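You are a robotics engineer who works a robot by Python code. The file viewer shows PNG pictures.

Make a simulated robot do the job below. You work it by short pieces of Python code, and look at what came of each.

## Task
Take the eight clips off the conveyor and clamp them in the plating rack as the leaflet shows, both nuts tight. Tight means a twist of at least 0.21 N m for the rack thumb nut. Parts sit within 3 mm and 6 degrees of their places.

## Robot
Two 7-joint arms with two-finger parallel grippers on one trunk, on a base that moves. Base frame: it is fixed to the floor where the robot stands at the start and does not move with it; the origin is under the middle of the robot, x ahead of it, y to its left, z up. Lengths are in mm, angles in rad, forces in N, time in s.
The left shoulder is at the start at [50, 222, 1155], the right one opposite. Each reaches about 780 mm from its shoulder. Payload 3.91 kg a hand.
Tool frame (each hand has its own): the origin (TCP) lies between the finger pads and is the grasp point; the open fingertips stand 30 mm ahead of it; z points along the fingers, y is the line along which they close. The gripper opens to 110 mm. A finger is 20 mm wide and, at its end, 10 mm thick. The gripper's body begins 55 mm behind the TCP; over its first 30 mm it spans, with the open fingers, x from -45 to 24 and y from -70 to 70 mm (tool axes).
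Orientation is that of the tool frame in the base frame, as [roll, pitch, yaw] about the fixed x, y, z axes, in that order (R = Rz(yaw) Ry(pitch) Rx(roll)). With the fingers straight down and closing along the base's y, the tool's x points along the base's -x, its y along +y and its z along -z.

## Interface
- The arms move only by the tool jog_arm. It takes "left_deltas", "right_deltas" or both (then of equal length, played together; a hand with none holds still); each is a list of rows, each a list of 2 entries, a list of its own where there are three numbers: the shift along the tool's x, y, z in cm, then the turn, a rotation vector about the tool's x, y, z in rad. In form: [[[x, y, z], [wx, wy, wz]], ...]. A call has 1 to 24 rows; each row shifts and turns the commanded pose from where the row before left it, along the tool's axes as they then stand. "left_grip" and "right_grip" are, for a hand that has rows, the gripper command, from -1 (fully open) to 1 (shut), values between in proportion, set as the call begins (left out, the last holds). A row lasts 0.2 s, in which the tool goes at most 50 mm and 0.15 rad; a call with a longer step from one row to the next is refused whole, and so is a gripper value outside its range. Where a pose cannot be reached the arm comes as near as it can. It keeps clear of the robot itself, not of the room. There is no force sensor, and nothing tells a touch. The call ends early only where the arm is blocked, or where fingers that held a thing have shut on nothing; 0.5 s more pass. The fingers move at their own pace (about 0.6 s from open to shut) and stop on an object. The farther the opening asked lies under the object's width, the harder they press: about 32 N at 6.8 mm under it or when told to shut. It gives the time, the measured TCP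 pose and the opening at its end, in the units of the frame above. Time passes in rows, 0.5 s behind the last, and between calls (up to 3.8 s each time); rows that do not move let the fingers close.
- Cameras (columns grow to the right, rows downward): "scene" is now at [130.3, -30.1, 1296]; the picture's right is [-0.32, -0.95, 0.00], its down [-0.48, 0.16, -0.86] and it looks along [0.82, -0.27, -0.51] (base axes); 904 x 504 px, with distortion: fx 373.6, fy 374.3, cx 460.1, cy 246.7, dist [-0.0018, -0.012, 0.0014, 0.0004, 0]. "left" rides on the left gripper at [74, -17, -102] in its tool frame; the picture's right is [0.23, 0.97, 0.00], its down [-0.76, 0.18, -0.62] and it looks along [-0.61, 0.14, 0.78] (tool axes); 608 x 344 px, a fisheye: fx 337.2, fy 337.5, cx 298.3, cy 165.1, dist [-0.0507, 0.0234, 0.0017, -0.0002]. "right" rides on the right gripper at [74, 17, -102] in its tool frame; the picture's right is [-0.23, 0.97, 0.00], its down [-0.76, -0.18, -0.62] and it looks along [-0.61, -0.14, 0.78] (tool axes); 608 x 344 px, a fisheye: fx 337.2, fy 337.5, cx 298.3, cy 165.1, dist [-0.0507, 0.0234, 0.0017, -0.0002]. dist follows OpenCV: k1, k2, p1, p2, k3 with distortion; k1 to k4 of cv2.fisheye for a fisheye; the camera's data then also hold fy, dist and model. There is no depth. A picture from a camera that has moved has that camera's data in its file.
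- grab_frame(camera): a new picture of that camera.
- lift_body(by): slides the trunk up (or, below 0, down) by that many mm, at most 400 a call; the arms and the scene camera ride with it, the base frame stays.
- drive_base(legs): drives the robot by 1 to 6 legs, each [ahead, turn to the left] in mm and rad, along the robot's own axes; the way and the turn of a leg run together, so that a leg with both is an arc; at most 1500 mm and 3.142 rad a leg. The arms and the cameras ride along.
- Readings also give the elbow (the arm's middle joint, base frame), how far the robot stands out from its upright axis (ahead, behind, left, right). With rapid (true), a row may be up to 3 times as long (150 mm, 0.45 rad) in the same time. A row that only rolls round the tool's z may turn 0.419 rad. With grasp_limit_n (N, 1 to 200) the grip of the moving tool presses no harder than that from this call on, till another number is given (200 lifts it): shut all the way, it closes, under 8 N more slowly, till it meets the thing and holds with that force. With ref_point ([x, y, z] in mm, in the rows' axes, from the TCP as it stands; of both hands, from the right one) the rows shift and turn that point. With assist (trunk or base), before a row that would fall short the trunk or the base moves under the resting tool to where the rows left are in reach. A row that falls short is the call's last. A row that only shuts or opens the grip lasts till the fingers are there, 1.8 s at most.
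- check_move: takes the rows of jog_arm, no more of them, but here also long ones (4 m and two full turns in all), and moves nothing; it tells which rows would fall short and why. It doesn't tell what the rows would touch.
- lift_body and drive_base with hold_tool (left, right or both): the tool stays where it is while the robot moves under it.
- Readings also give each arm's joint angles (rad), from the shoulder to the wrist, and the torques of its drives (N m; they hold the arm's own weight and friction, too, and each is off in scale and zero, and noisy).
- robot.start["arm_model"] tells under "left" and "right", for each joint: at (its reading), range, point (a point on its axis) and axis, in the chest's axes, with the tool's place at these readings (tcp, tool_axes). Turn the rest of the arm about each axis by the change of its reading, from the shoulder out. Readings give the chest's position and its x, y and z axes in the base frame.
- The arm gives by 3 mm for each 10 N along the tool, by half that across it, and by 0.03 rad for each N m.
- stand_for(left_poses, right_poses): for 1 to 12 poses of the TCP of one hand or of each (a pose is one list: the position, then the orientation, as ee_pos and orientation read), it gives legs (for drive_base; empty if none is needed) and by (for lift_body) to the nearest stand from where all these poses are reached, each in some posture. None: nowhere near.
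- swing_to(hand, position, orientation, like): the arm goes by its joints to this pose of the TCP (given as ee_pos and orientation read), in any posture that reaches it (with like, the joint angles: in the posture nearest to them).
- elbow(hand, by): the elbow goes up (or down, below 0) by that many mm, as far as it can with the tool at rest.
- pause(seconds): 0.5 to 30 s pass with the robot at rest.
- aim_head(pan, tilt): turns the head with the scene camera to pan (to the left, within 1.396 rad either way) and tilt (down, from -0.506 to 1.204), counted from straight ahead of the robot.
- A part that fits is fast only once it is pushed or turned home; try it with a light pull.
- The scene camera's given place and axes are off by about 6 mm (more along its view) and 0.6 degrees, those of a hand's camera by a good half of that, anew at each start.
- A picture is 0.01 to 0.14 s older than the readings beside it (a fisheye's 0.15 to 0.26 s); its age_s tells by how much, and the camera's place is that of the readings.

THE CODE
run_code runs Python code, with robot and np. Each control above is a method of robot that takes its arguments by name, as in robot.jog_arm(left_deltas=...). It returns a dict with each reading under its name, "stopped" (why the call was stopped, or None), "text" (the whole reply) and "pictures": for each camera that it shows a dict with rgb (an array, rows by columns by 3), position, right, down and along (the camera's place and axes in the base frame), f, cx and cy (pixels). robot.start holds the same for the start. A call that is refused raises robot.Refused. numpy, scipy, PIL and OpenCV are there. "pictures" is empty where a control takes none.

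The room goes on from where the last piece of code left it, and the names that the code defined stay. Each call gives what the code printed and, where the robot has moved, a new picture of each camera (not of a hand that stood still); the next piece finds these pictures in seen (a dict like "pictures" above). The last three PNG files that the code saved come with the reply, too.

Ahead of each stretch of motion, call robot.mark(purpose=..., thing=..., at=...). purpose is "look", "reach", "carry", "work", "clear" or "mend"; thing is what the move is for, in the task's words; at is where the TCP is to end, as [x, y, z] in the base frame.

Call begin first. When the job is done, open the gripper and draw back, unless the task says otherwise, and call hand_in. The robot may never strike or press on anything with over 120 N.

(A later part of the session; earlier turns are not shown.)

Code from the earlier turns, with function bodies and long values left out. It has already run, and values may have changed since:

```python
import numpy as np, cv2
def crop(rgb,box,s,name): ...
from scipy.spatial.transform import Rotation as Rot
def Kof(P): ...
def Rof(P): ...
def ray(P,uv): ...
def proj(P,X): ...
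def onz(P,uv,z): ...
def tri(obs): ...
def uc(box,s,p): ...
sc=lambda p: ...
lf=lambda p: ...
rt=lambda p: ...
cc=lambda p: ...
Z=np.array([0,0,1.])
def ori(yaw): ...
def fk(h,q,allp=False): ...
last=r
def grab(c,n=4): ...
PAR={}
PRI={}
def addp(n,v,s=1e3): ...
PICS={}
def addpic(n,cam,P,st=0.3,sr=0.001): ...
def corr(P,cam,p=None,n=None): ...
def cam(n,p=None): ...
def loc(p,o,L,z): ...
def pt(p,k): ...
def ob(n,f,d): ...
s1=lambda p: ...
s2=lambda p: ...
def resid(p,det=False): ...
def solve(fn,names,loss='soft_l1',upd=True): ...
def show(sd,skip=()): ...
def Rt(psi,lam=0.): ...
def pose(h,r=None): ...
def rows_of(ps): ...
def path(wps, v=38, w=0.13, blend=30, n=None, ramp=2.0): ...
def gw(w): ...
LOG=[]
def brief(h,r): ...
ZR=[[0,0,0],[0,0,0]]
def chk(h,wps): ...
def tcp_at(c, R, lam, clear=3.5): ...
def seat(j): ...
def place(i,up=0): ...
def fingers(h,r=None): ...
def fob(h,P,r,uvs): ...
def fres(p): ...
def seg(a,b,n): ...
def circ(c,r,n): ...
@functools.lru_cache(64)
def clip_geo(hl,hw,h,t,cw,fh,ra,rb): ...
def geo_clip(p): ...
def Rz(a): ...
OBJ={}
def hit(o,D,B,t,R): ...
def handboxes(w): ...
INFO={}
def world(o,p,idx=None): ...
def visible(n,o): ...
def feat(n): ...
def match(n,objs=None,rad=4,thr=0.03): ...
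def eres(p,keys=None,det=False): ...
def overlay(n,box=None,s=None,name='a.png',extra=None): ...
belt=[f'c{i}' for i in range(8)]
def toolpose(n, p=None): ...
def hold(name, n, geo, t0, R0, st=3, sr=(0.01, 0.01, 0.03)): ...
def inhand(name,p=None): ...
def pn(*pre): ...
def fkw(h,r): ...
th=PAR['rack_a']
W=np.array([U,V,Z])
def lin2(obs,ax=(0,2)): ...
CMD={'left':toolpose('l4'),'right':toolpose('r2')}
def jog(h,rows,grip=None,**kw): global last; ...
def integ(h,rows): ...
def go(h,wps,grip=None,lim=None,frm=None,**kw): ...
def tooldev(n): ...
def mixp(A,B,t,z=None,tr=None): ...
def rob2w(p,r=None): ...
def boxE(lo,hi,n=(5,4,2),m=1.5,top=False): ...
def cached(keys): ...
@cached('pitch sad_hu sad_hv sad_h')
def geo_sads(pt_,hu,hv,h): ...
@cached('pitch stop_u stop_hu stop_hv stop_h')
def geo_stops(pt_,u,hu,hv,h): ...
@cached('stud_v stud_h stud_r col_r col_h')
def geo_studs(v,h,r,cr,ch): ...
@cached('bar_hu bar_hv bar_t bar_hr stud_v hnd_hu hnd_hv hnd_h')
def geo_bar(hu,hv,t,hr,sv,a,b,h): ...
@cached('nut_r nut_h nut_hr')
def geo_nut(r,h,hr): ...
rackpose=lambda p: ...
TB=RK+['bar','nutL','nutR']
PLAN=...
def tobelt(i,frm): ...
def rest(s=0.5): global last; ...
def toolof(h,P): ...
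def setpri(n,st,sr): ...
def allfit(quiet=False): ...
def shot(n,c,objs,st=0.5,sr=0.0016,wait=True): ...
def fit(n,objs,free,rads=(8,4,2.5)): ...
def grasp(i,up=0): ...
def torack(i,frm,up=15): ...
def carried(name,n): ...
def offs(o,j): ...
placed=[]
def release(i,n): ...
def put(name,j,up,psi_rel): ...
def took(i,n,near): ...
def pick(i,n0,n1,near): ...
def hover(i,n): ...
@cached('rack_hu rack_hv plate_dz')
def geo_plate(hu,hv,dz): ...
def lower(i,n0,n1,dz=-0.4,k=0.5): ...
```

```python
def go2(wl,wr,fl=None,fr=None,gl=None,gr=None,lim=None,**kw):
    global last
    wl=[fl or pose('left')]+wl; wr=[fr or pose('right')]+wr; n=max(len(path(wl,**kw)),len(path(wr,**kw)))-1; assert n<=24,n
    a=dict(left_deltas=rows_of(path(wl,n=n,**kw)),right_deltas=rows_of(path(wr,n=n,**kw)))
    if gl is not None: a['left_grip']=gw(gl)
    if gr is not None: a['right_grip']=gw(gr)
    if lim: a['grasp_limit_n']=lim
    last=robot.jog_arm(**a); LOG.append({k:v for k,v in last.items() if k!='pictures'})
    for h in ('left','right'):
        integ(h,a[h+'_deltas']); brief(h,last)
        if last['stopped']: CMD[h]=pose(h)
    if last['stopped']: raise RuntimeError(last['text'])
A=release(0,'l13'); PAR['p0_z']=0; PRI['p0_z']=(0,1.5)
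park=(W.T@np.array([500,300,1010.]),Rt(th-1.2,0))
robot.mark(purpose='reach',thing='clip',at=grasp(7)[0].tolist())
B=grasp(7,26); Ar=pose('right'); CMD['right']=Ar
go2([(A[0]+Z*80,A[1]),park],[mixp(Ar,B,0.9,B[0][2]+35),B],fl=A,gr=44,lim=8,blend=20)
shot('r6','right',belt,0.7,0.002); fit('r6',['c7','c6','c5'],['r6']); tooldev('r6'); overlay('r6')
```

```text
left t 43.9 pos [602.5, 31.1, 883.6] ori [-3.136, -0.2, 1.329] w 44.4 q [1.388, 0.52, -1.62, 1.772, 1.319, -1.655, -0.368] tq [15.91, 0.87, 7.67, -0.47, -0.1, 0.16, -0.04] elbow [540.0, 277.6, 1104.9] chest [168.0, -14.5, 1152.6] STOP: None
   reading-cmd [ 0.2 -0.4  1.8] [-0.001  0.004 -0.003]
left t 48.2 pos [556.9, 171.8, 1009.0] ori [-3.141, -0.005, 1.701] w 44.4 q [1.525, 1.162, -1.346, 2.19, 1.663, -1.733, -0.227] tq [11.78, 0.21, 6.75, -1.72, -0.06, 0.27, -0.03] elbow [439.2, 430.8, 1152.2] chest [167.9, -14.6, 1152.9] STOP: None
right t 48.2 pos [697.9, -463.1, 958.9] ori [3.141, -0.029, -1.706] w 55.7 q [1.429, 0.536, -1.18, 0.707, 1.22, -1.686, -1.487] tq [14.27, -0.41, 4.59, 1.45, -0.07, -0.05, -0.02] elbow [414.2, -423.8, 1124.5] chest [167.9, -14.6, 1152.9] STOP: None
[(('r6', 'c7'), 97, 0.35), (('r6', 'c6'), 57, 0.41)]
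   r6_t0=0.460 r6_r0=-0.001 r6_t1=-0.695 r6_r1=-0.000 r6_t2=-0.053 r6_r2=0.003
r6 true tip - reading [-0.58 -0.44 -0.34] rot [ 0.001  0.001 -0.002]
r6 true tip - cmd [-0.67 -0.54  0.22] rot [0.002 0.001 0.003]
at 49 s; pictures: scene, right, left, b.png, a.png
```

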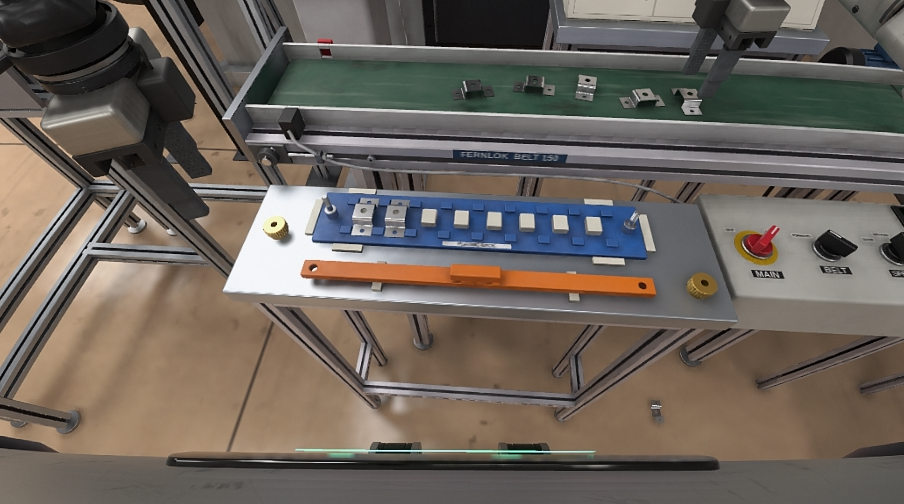

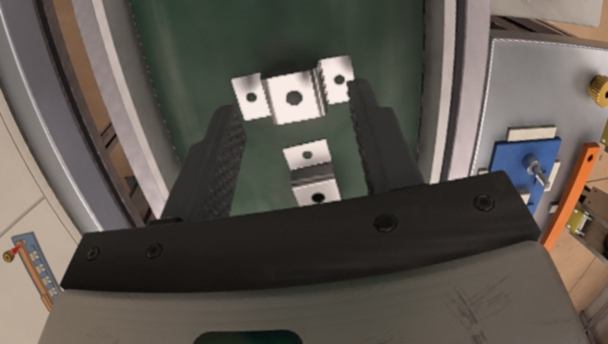

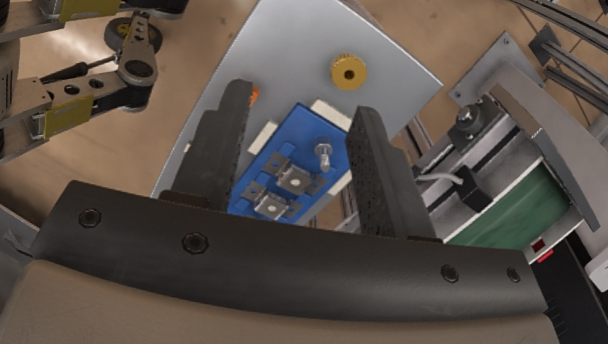

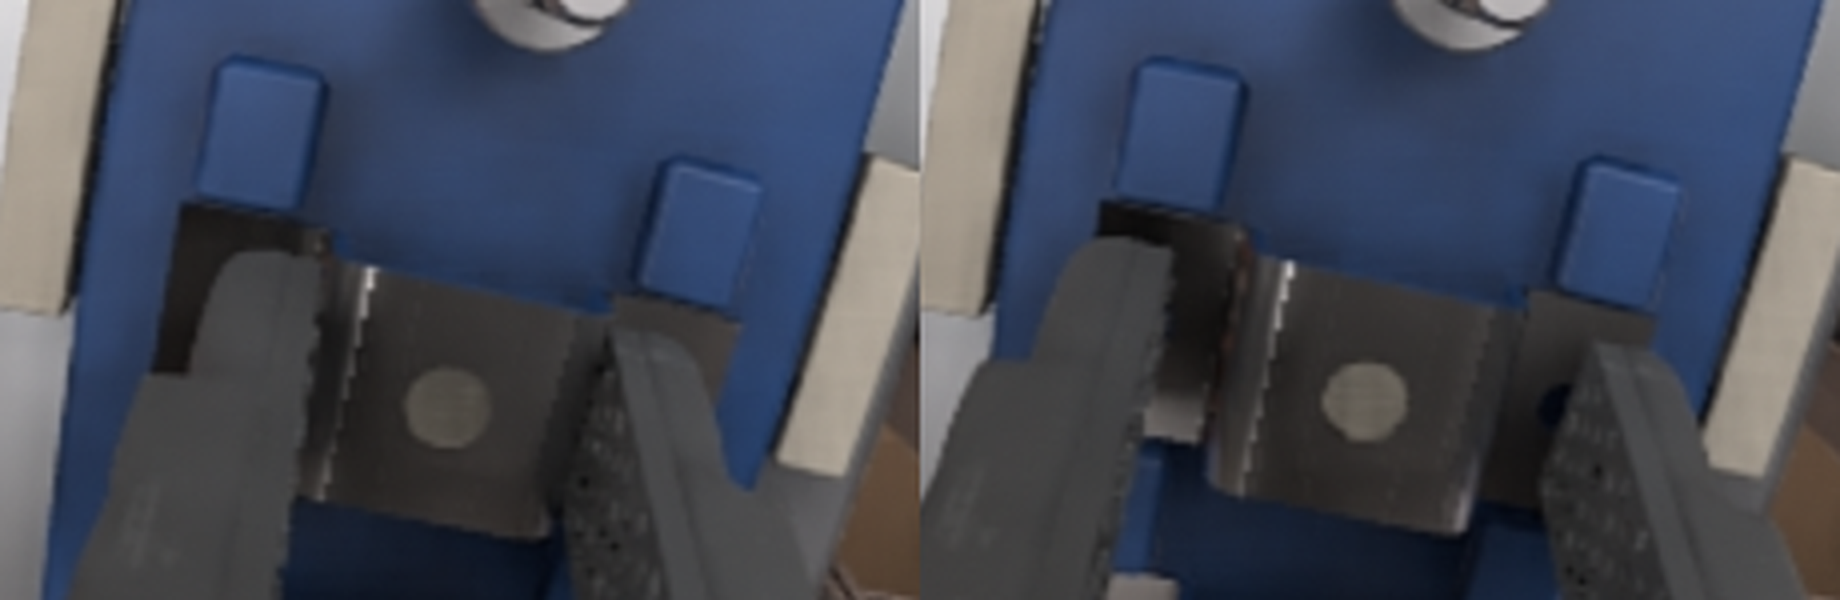

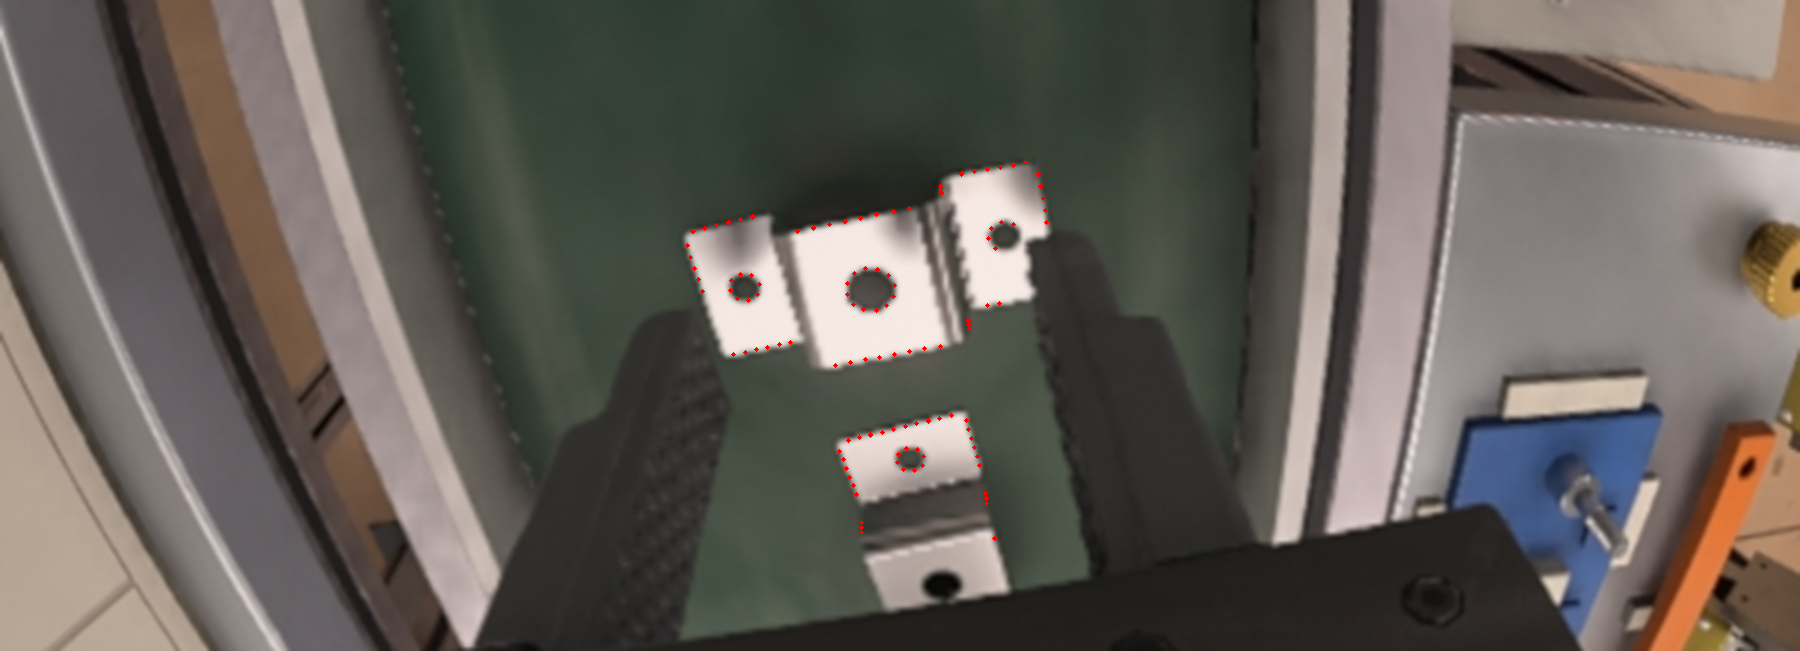

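```python
print(last['right_width'])
shot('r6','right',belt+TB,0.7,0.002,wait=False); fit('r6',['c7','c6','studs','plate','bar','nutR'],['r6'],(5,2.5))
shot('l14','left',TB+placed,wait=False); fit('l14',['nutL','studs','plate','p0','p1'],['l14'],(5,2.5))
allfit(); tooldev('r6'); offs('p0',0); offs('p1',1)
def fing(n):
    t,R=toolpose(n); w=INFO[n]['hands'][PICS[n][0]][1]/2+PAR['fing_dw']; return np.array([t+R@np.array([sx*PAR['fing_x'],sy*w,PAR['fing_z']]) for sy in (-1,1) for sx in (1,-1)])
overlay('r6',(170,30,430,200),extra=fing('r6')); overlay('r6',name='c.png')
crop(PICS['l14'][1]['rgb'],(0,0,260,180),6,'b.png')
```

```text
46.9
[(('r6', 'c7'), 97, 0.34), (('r6', 'c6'), 57, 0.43), (('r6', 'bar'), 22, 0.25), (('r6', 'nutR'), 11, 0.28)]
   r6_t0=0.428 r6_r0=0.000 r6_t1=-0.485 r6_r1=0.000 r6_t2=-0.171 r6_r2=0.002
[(('l14', 'nutL'), 51, 0.2), (('l14', 'studs'), 25, 0.26), (('l14', 'plate'), 10, 0.15), (('l14', 'p0'), 88, 0.16), (('l14', 'p1'), 36, 0.17)]
   l14_t0=0.093 l14_r0=0.000 l14_t1=-0.284 l14_r1=-0.000 l14_t2=-0.433 l14_r2=0.000
left_t0=-1.622±0.2; left_r0=-0.001605±0.001; left_t1=0.4093±0.3; left_r1=0.003048±0.001; left_t2=4.137±0.3; left_r2=-0.003578±0.0009; left_f=-0.00039±0.001; right_t0=2.31±0.4; right_r0=0.002958±0.002; right_t1=3.014±0.4; right_r1=-0.0001572±0.002; right_t2=-3.472±0.6; right_r2=-0.009229±0.001; right_f=0.002704±0.002; rack_x=566.5±0.2; rack_y=-113.4±0.2; rack_a=-0.2397±0.0009; rack_z=849.9±0.4; pitch=44.01±0.03; sad_h=8.053±0.2; stud_v=200.2±0.1; stud_h=38.25±0.3; rack_hu=41.78±0.1; rack_hv=220.6±0.3; bar_x=481.1±0.3; bar_y=-92.62±0.3; bar_a=-0.2399±0.0009; bar_z=857.6±0.4; bar_hu=10.84±0.09; bar_hv=214.1±0.2; nut_z=858±0.4; belt_z=901.8±0.4; fing_z=29.44±0.4; fing_x=9.758±0.09; fing_dw=0.788±0.1; sad_hu=12.57±0.06; sad_hv=10.11±0.06; rack_t=6±2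; stud_r=3.261±0.06; bar_t=8.152±0.3; bar_hr=4.003±0.1; nut_r=14.46±0.07; nut_h=17±3; nut_hr=3.615±0.1
r6 true tip - reading [-0.61  0.03 -0.56] rot [-0.001  0.002 -0.   ]
r6 true tip - cmd [-0.7  -0.07  0.  ] rot [0.001 0.001 0.005]
p0 from seat 0 [ 0.52  0.03 -0.29] [0.    0.    0.009]
p1 from seat 1 [-0.    0.49  0.27] [0.    0.    0.008]
at 49 s; pictures: a.png, c.png, b.png
```

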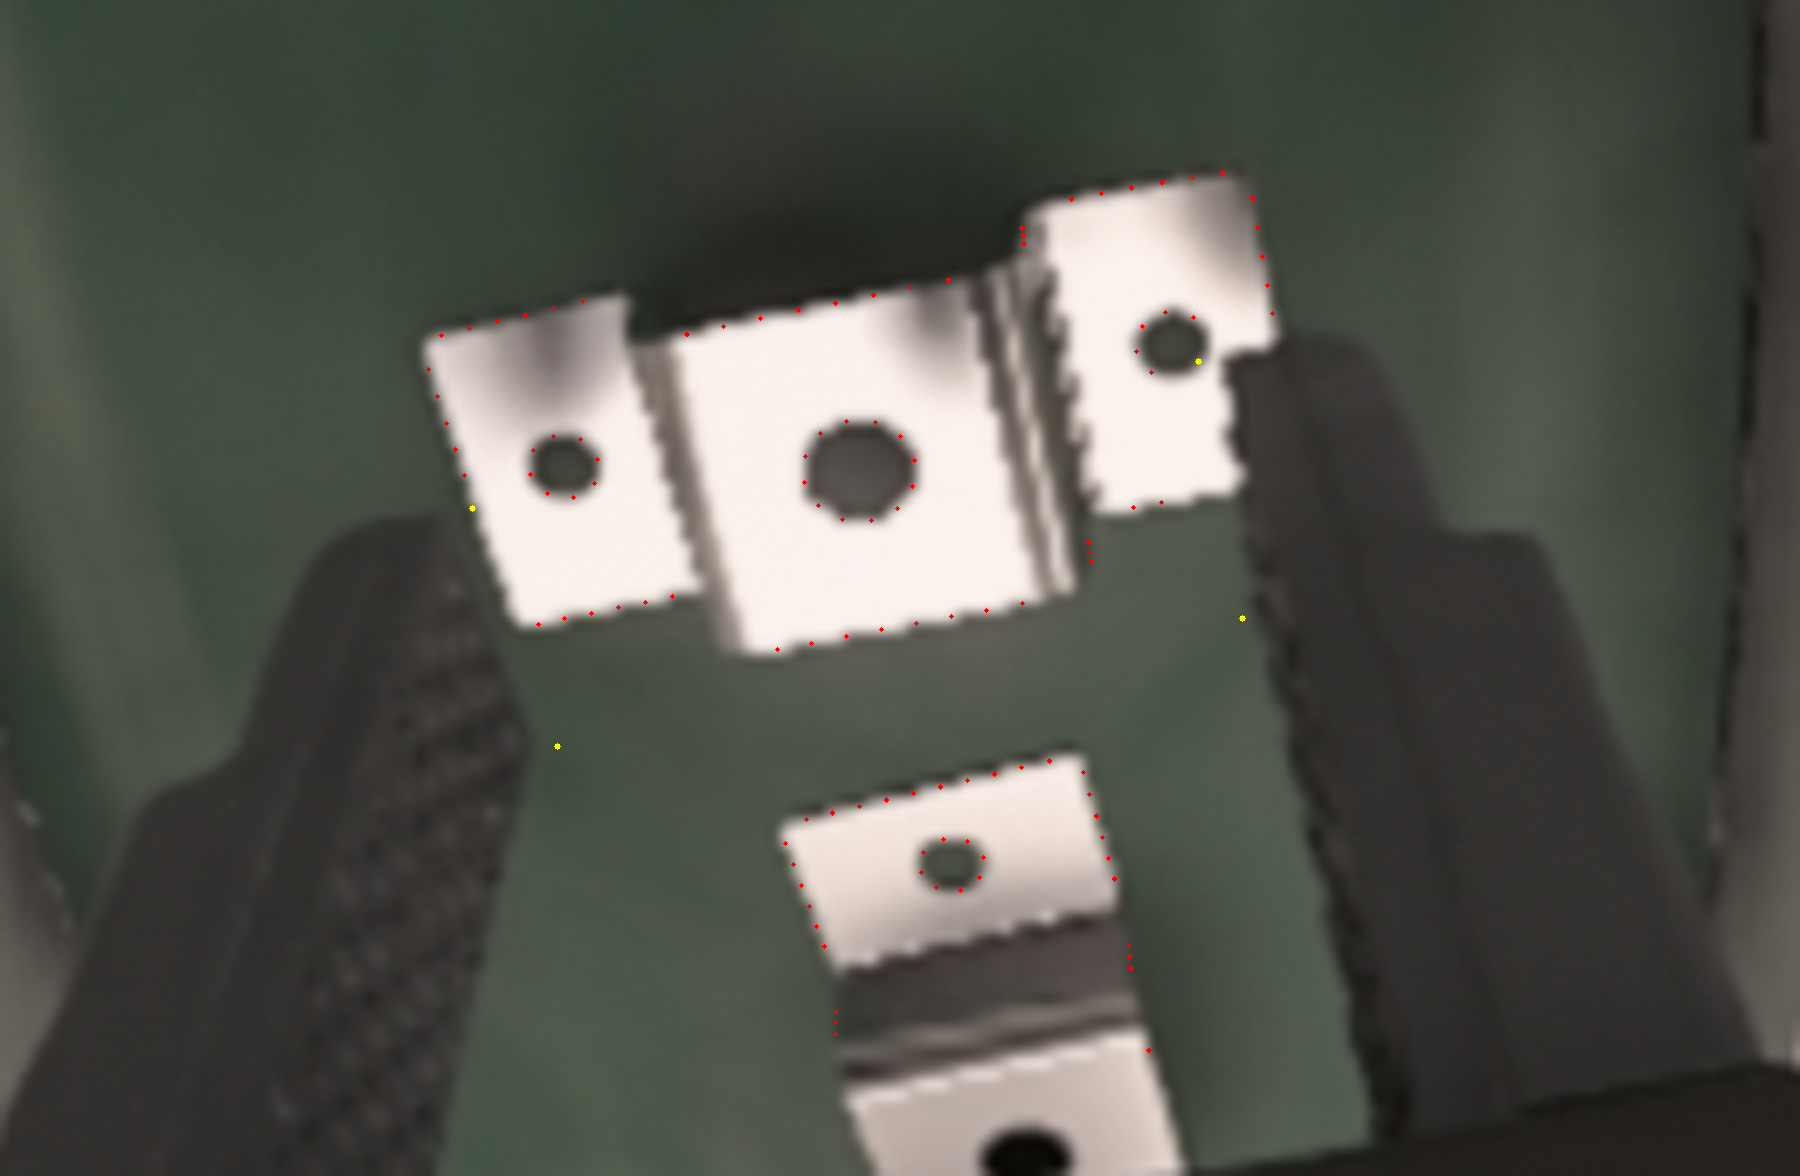

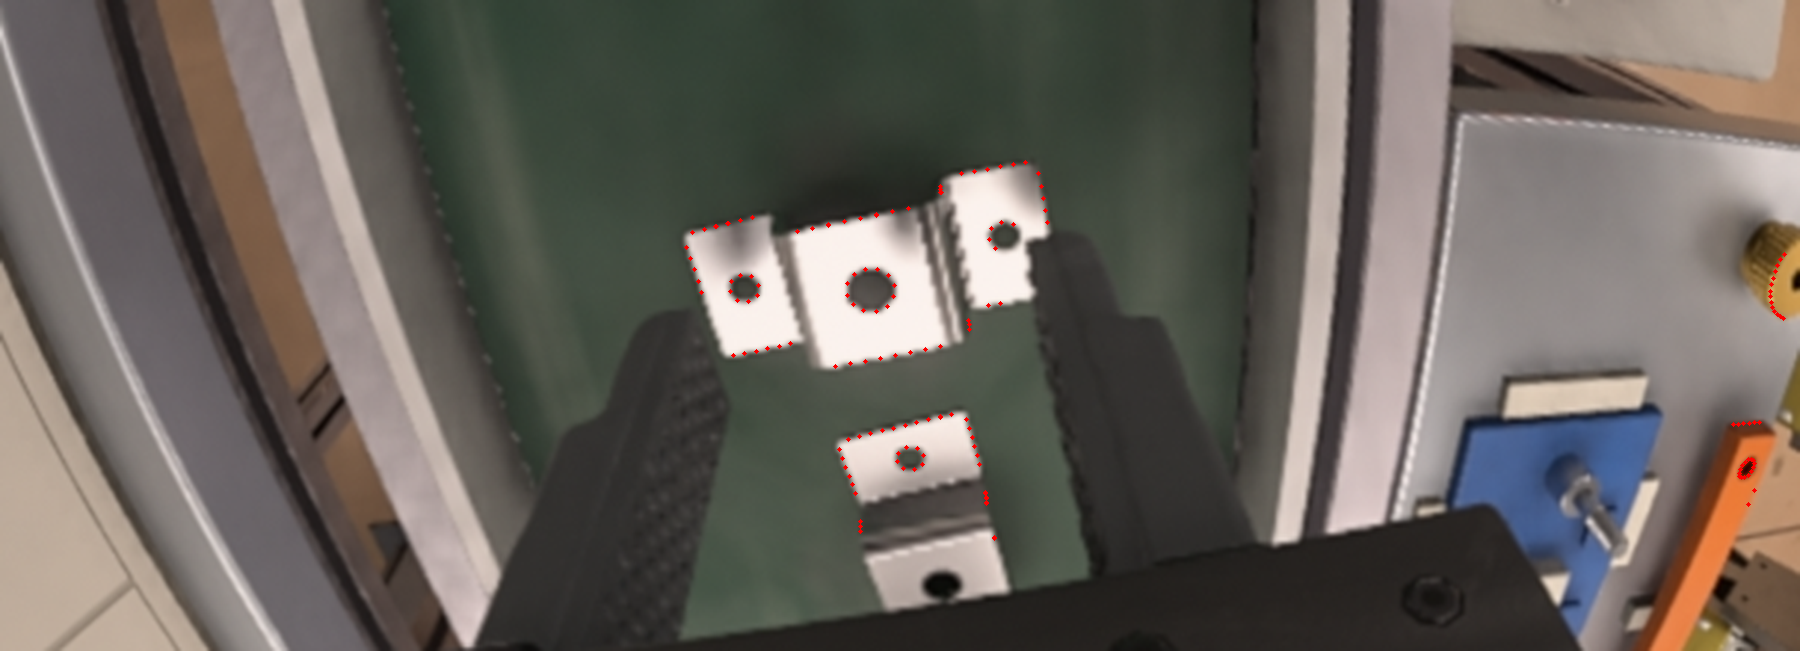

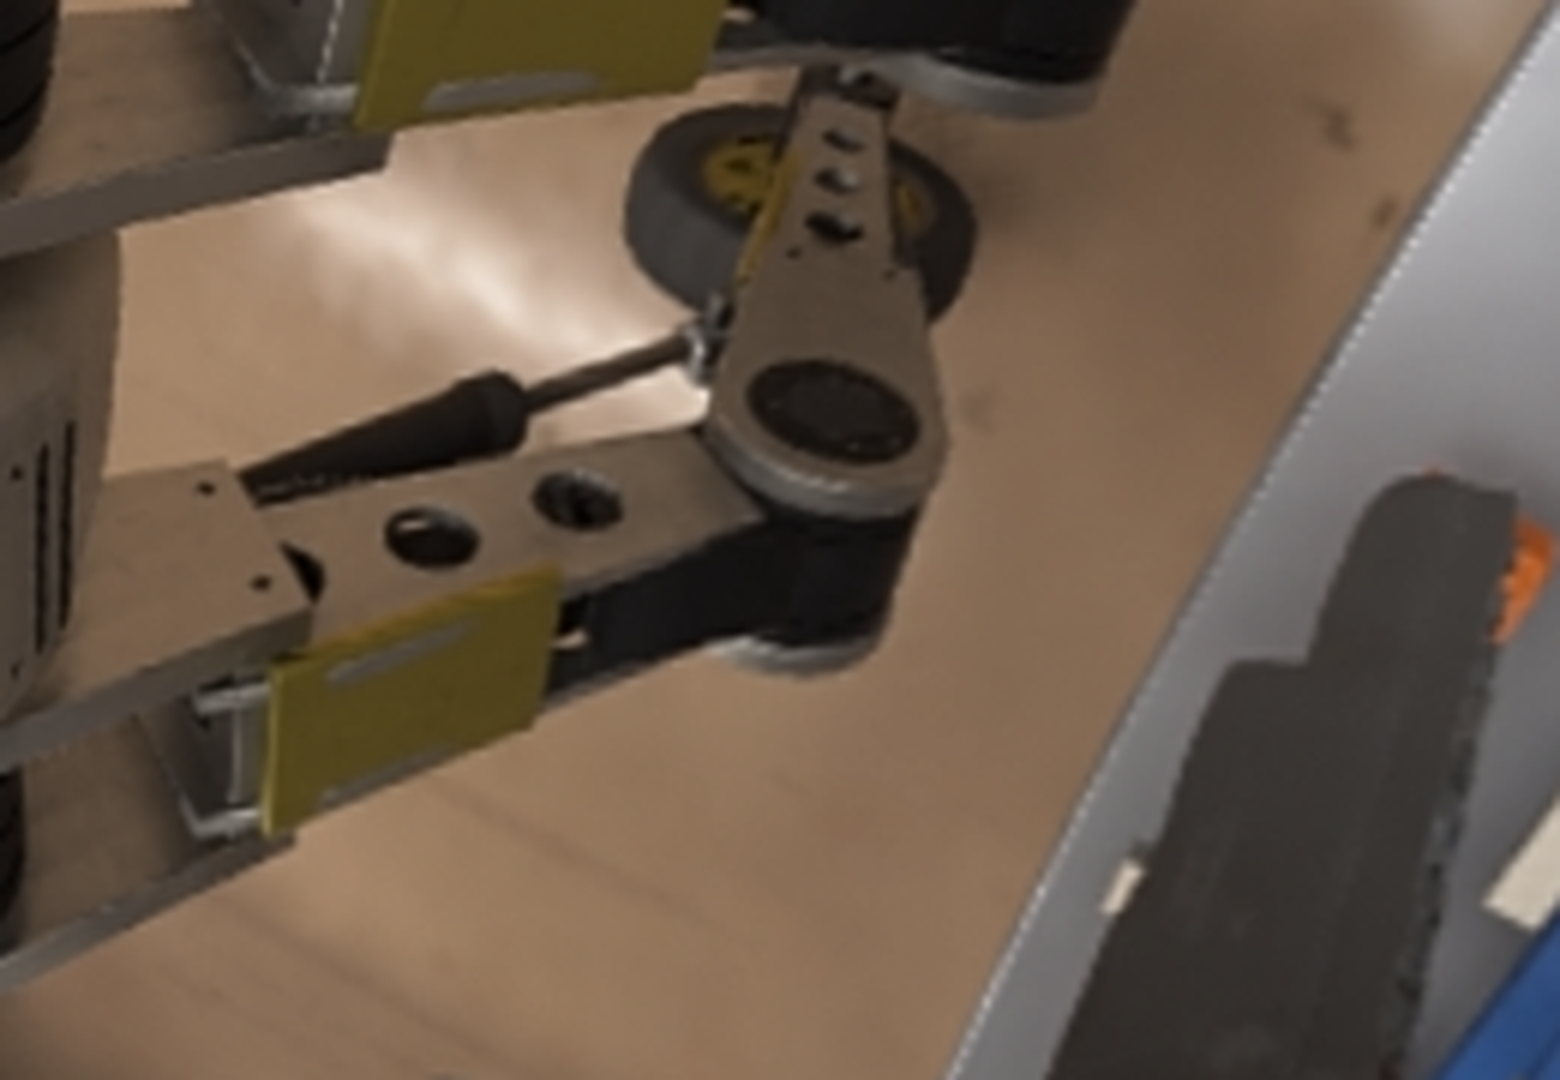

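```python
pick(7,'r6','r7',['c6'])
torack(7,toolpose('r7'),up=14); hover(7,'r8')
```

```text
right t 49.9 pos [699.0, -462.7, 932.1] ori [3.141, -0.029, -1.712] w 44.0 q [1.389, 0.517, -1.178, 0.677, 1.208, -1.635, -1.492] tq [13.86, -0.36, 4.27, 1.34, -0.12, 0.0, -0.05] elbow [413.3, -419.5, 1112.1] chest [168.0, -14.6, 1152.9] STOP: None
   reading-cmd [ 0.7 -0.5 -1.2] [0.001 0.002 0.001]
   rows 4 reading-target [ 1.4 -0.4 -1.2] [ 0.001  0.001 -0.004]
right t 51.4 pos [699.1, -462.5, 932.0] ori [3.141, -0.029, -1.712] w 29.4 q [1.389, 0.517, -1.178, 0.675, 1.208, -1.635, -1.492] tq [14.06, -0.27, 4.31, 1.36, -0.09, -0.15, -0.01] elbow [413.3, -419.5, 1112.1] chest [168.0, -14.5, 1152.9] STOP: None
   reading-cmd [ 0.8 -0.3 -1.3] [0.001 0.002 0.001]
[(('r7', 'c6'), 25, 0.14)]
   r7_t0=0.481 r7_r0=-0.002 r7_t1=0.881 r7_r1=0.001 r7_t2=0.007 r7_r2=0.000
r7 true tip - reading [-0.49  1.    0.63] rot [0.002 0.001 0.   ]
r7 true tip - cmd [0.51 0.63 0.31] rot [0.003 0.002 0.001]
[(('r7', 'h7'), 74, 0.17)]
   h7_t0=0.120 h7_r0=0.001 h7_t1=-0.180 h7_r1=-0.001 h7_t2=0.333 h7_r2=-0.003
in hand [ 0.257  1.295 31.817] [ 0.446 -0.12  31.489]
right t 54.6 pos [530.9, -261.5, 895.6] ori [-3.137, -0.03, -1.803] w 29.4 q [1.203, 0.803, -1.358, 1.955, 1.3, -1.639, -0.401] tq [9.15, 1.1, 6.4, 1.58, -0.07, -0.06, -0.04] elbow [343.8, -476.0, 1079.0] chest [166.6, -15.9, 1154.5] STOP: None
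   reading-cmd [1.  0.9 1.8] [ 0.002 -0.003  0.005]
   rows 14 reading-target [0.7 0.4 0.5] [-0.002 -0.005  0.004]
[(('r8', 'sads'), 20, 0.4), (('r8', 'plate'), 22, 0.61), (('r8', 'bar'), 29, 0.15), (('r8', 'studs'), 17, 0.42)]
   r8_t0=0.558 r8_r0=-0.001 r8_t1=-0.245 r8_r1=0.000 r8_t2=0.135 r8_r2=0.001
[(('r8', 'h7@r8'), 76, 0.5)]
r8 true tip - reading [-0.59  0.22 -0.16] rot [ 0.002  0.    -0.001]
r8 true tip - cmd [0.1  0.75 1.85] rot [ 0.003 -0.002  0.005]
h7@r8 from seat 7 [-0.22  0.13 14.3 ] [ 0.    -0.004  0.005]
at 55 s; pictures: scene, right, c.png, a.png
```

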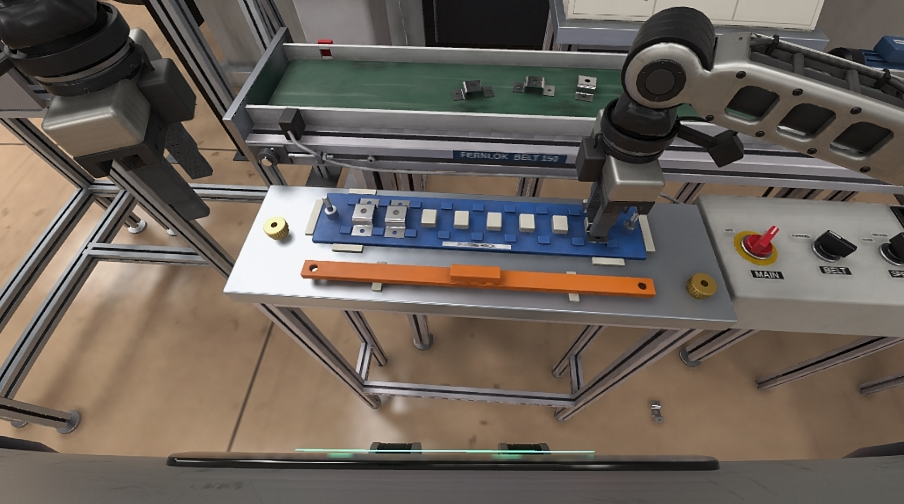

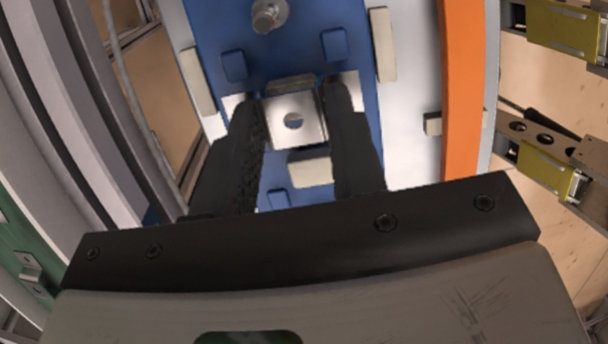

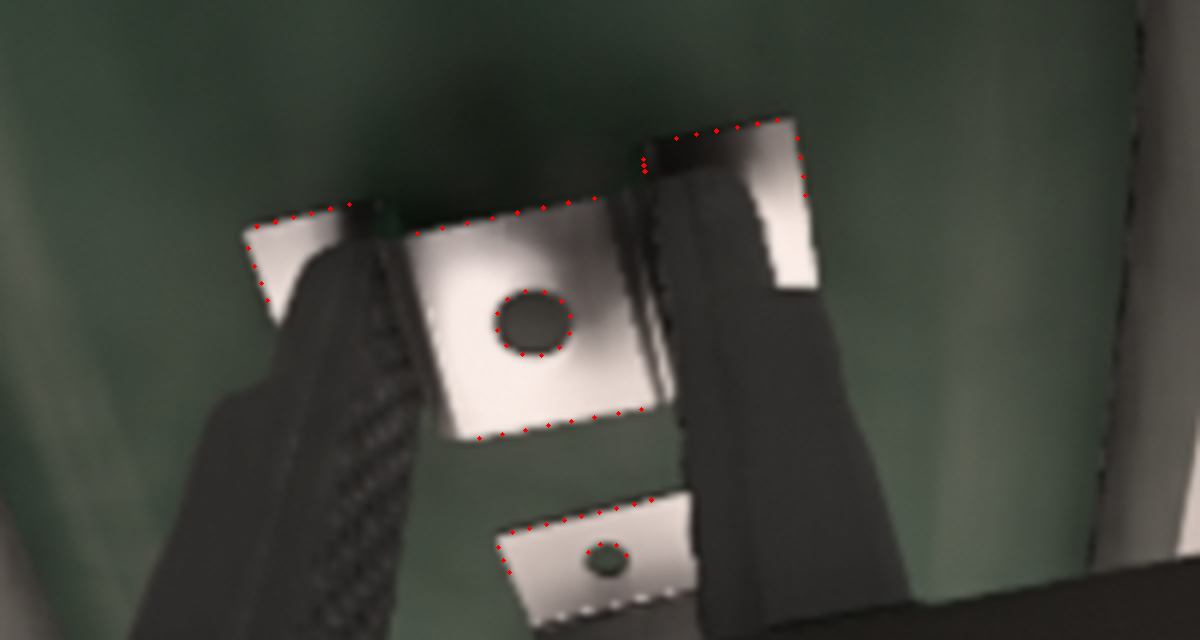

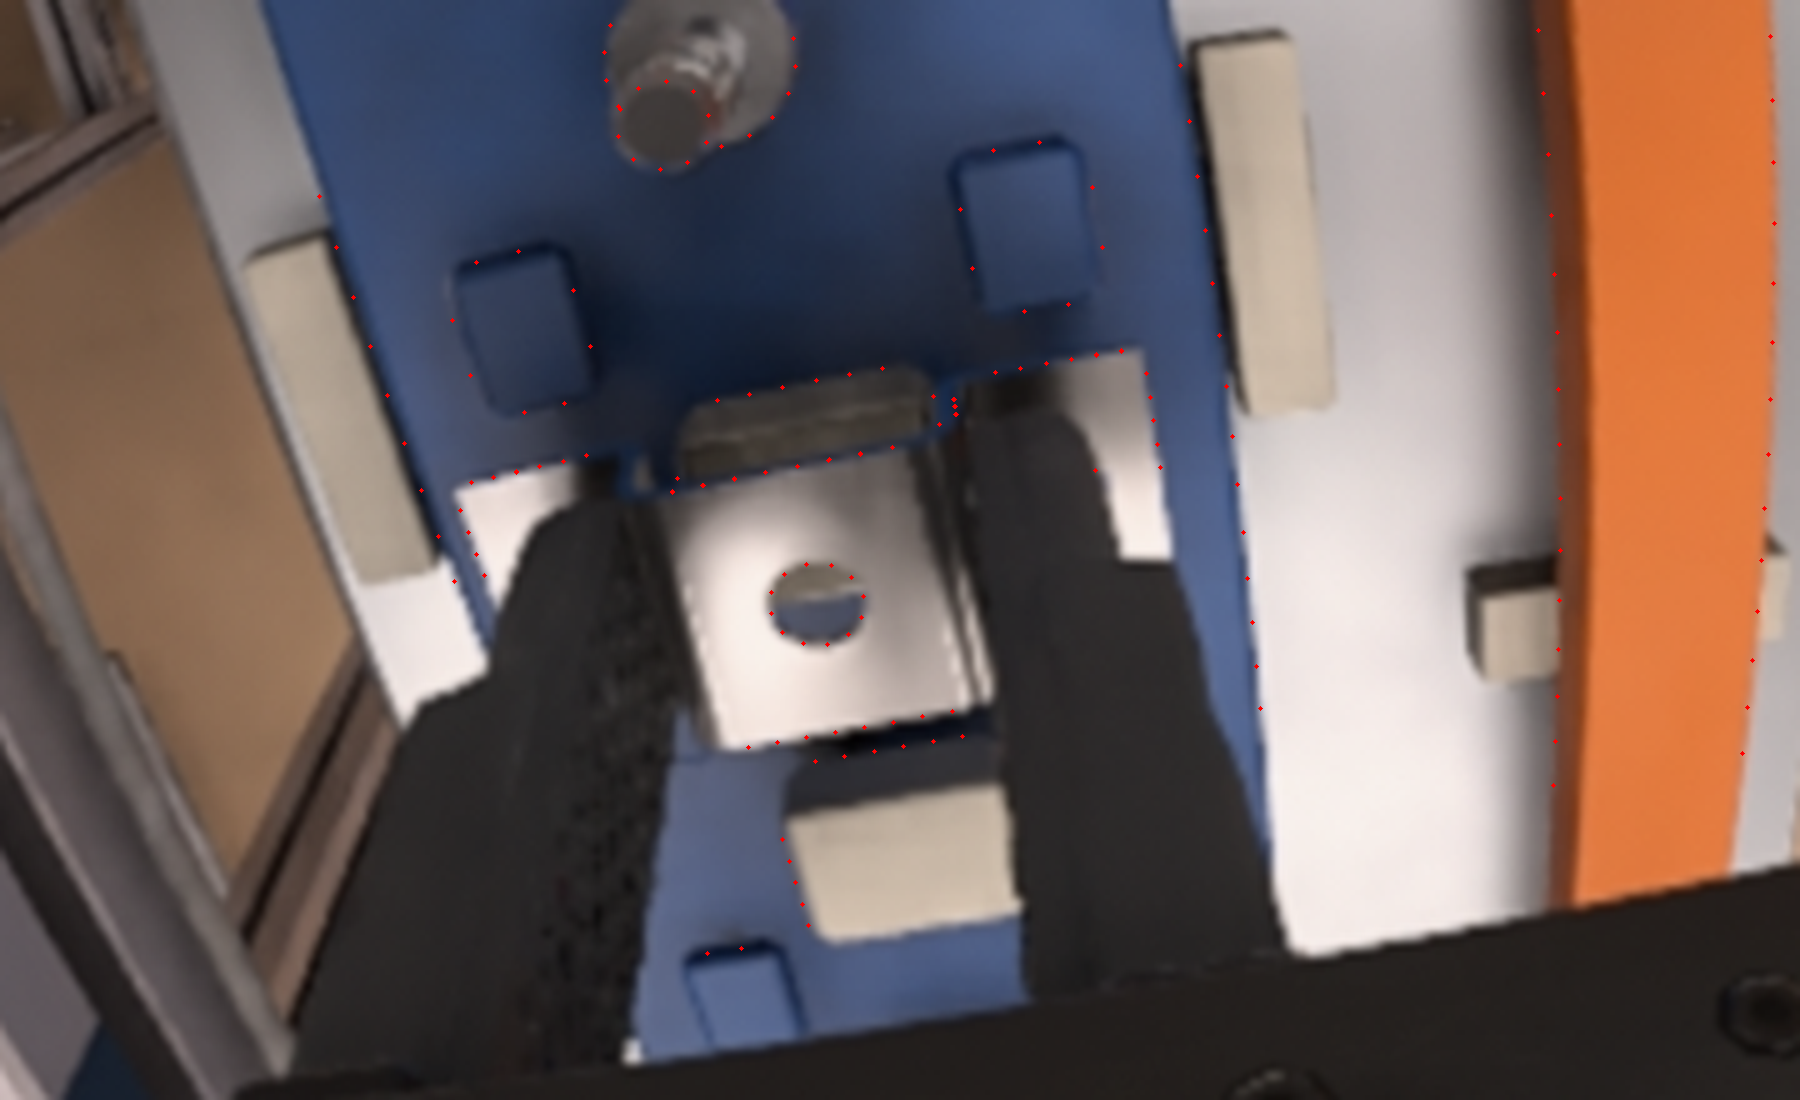

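```python
def seated(i,n):
    j=PLAN[i][3]; t,R=OBJ[f'h{i}@{n}'][1](PAR); d=Rz(PAR['rack_a']).T@(t-seat(j))
    return abs(d[0])<1.3 and abs(d[1])<0.9 and d[2]<1.0 and np.median(np.abs(eres(PAR,[(n,f'h{i}@{n}')])))*0.8<0.8
def overbelt(i,n,near):
    h=PLAN[i][0]; shot(n,h,belt); fit(n,[f'c{i}']+near,[n,f'c{i}'] if False else [n]); tooldev(n); overlay(n,name='c.png')
lower(7,'r8','r9',dz=-0.6,k=0.0)
if seated(7,'r9'):
    A=release(7,'r9'); tobelt(6,A); overbelt(6,'r10',['c5','c4'])
```

```text
right t 56.5 pos [531.4, -261.6, 880.6] ori [3.139, -0.028, -1.81] w 29.7 q [1.175, 0.798, -1.372, 1.936, 1.274, -1.614, -0.403] tq [7.69, 0.61, 5.16, 1.14, -0.18, 0.19, 0.05] elbow [345.6, -474.4, 1072.3] chest [166.3, -15.9, 1154.5] STOP: None
   reading-cmd [1.2 1.1 2. ] [ 0.004 -0.     0.002]
   rows 5 reading-target [1.2 0.4 0.1] [ 0.     0.002 -0.003]
[(('r9', 'sads'), 12, 0.66), (('r9', 'plate'), 23, 0.35), (('r9', 'bar'), 25, 0.22), (('r9', 'studs'), 18, 0.36)]
   r9_t0=1.086 r9_r0=-0.001 r9_t1=-0.141 r9_r1=0.001 r9_t2=-0.175 r9_r2=0.001
[(('r9', 'h7@r9'), 68, 0.34)]
r9 true tip - reading [-1.29  0.25  0.14] rot [0.002 0.001 0.   ]
r9 true tip - cmd [-0.18  0.92  2.43] rot [ 0.006 -0.001  0.002]
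h7@r9 from seat 7 [-0.32  0.12 -0.33] [ 0.003  0.002 -0.003]
right t 57.6 pos [530.2, -262.1, 879.6] ori [3.141, -0.028, -1.81] w 44.4 q [1.173, 0.798, -1.372, 1.937, 1.272, -1.611, -0.401] tq [8.59, 0.64, 5.63, 1.22, -0.09, -0.01, 0.05] elbow [341.1, -479.5, 1072.9] chest [166.3, -15.9, 1154.5] STOP: None
   reading-cmd [0.2 0.4 1. ] [ 0.004 -0.002  0.002]
right t 61.0 pos [707.7, -395.3, 956.1] ori [-3.139, 0.001, 3.072] w 44.5 q [1.419, 0.483, -1.225, 0.826, 1.281, -1.679, 0.194] tq [13.52, 0.24, 4.82, 1.5, -0.1, -0.04, 0.06] elbow [421.3, -409.2, 1120.0] chest [166.5, -16.0, 1154.3] STOP: None
   reading-cmd [0.1 0.7 1.1] [ 0.004 -0.002  0.003]
   rows 15 reading-target [ 0.2  0.1 -0.9] [-0.002 -0.001  0.001]
[(('r10', 'c6'), 93, 0.24), (('r10', 'c5'), 88, 0.54), (('r10', 'c4'), 92, 0.26)]
   r10_t0=0.416 r10_r0=-0.000 r10_t1=0.586 r10_r1=-0.002 r10_t2=0.670 r10_r2=-0.001
r10 true tip - reading [ 0.91  0.06 -0.14] rot [-0.002 -0.    -0.   ]
r10 true tip - cmd [0.63 0.18 0.5 ] rot [-0.    -0.004  0.003]
at 62 s; pictures: scene, right, a.png, b.png, c.png
```

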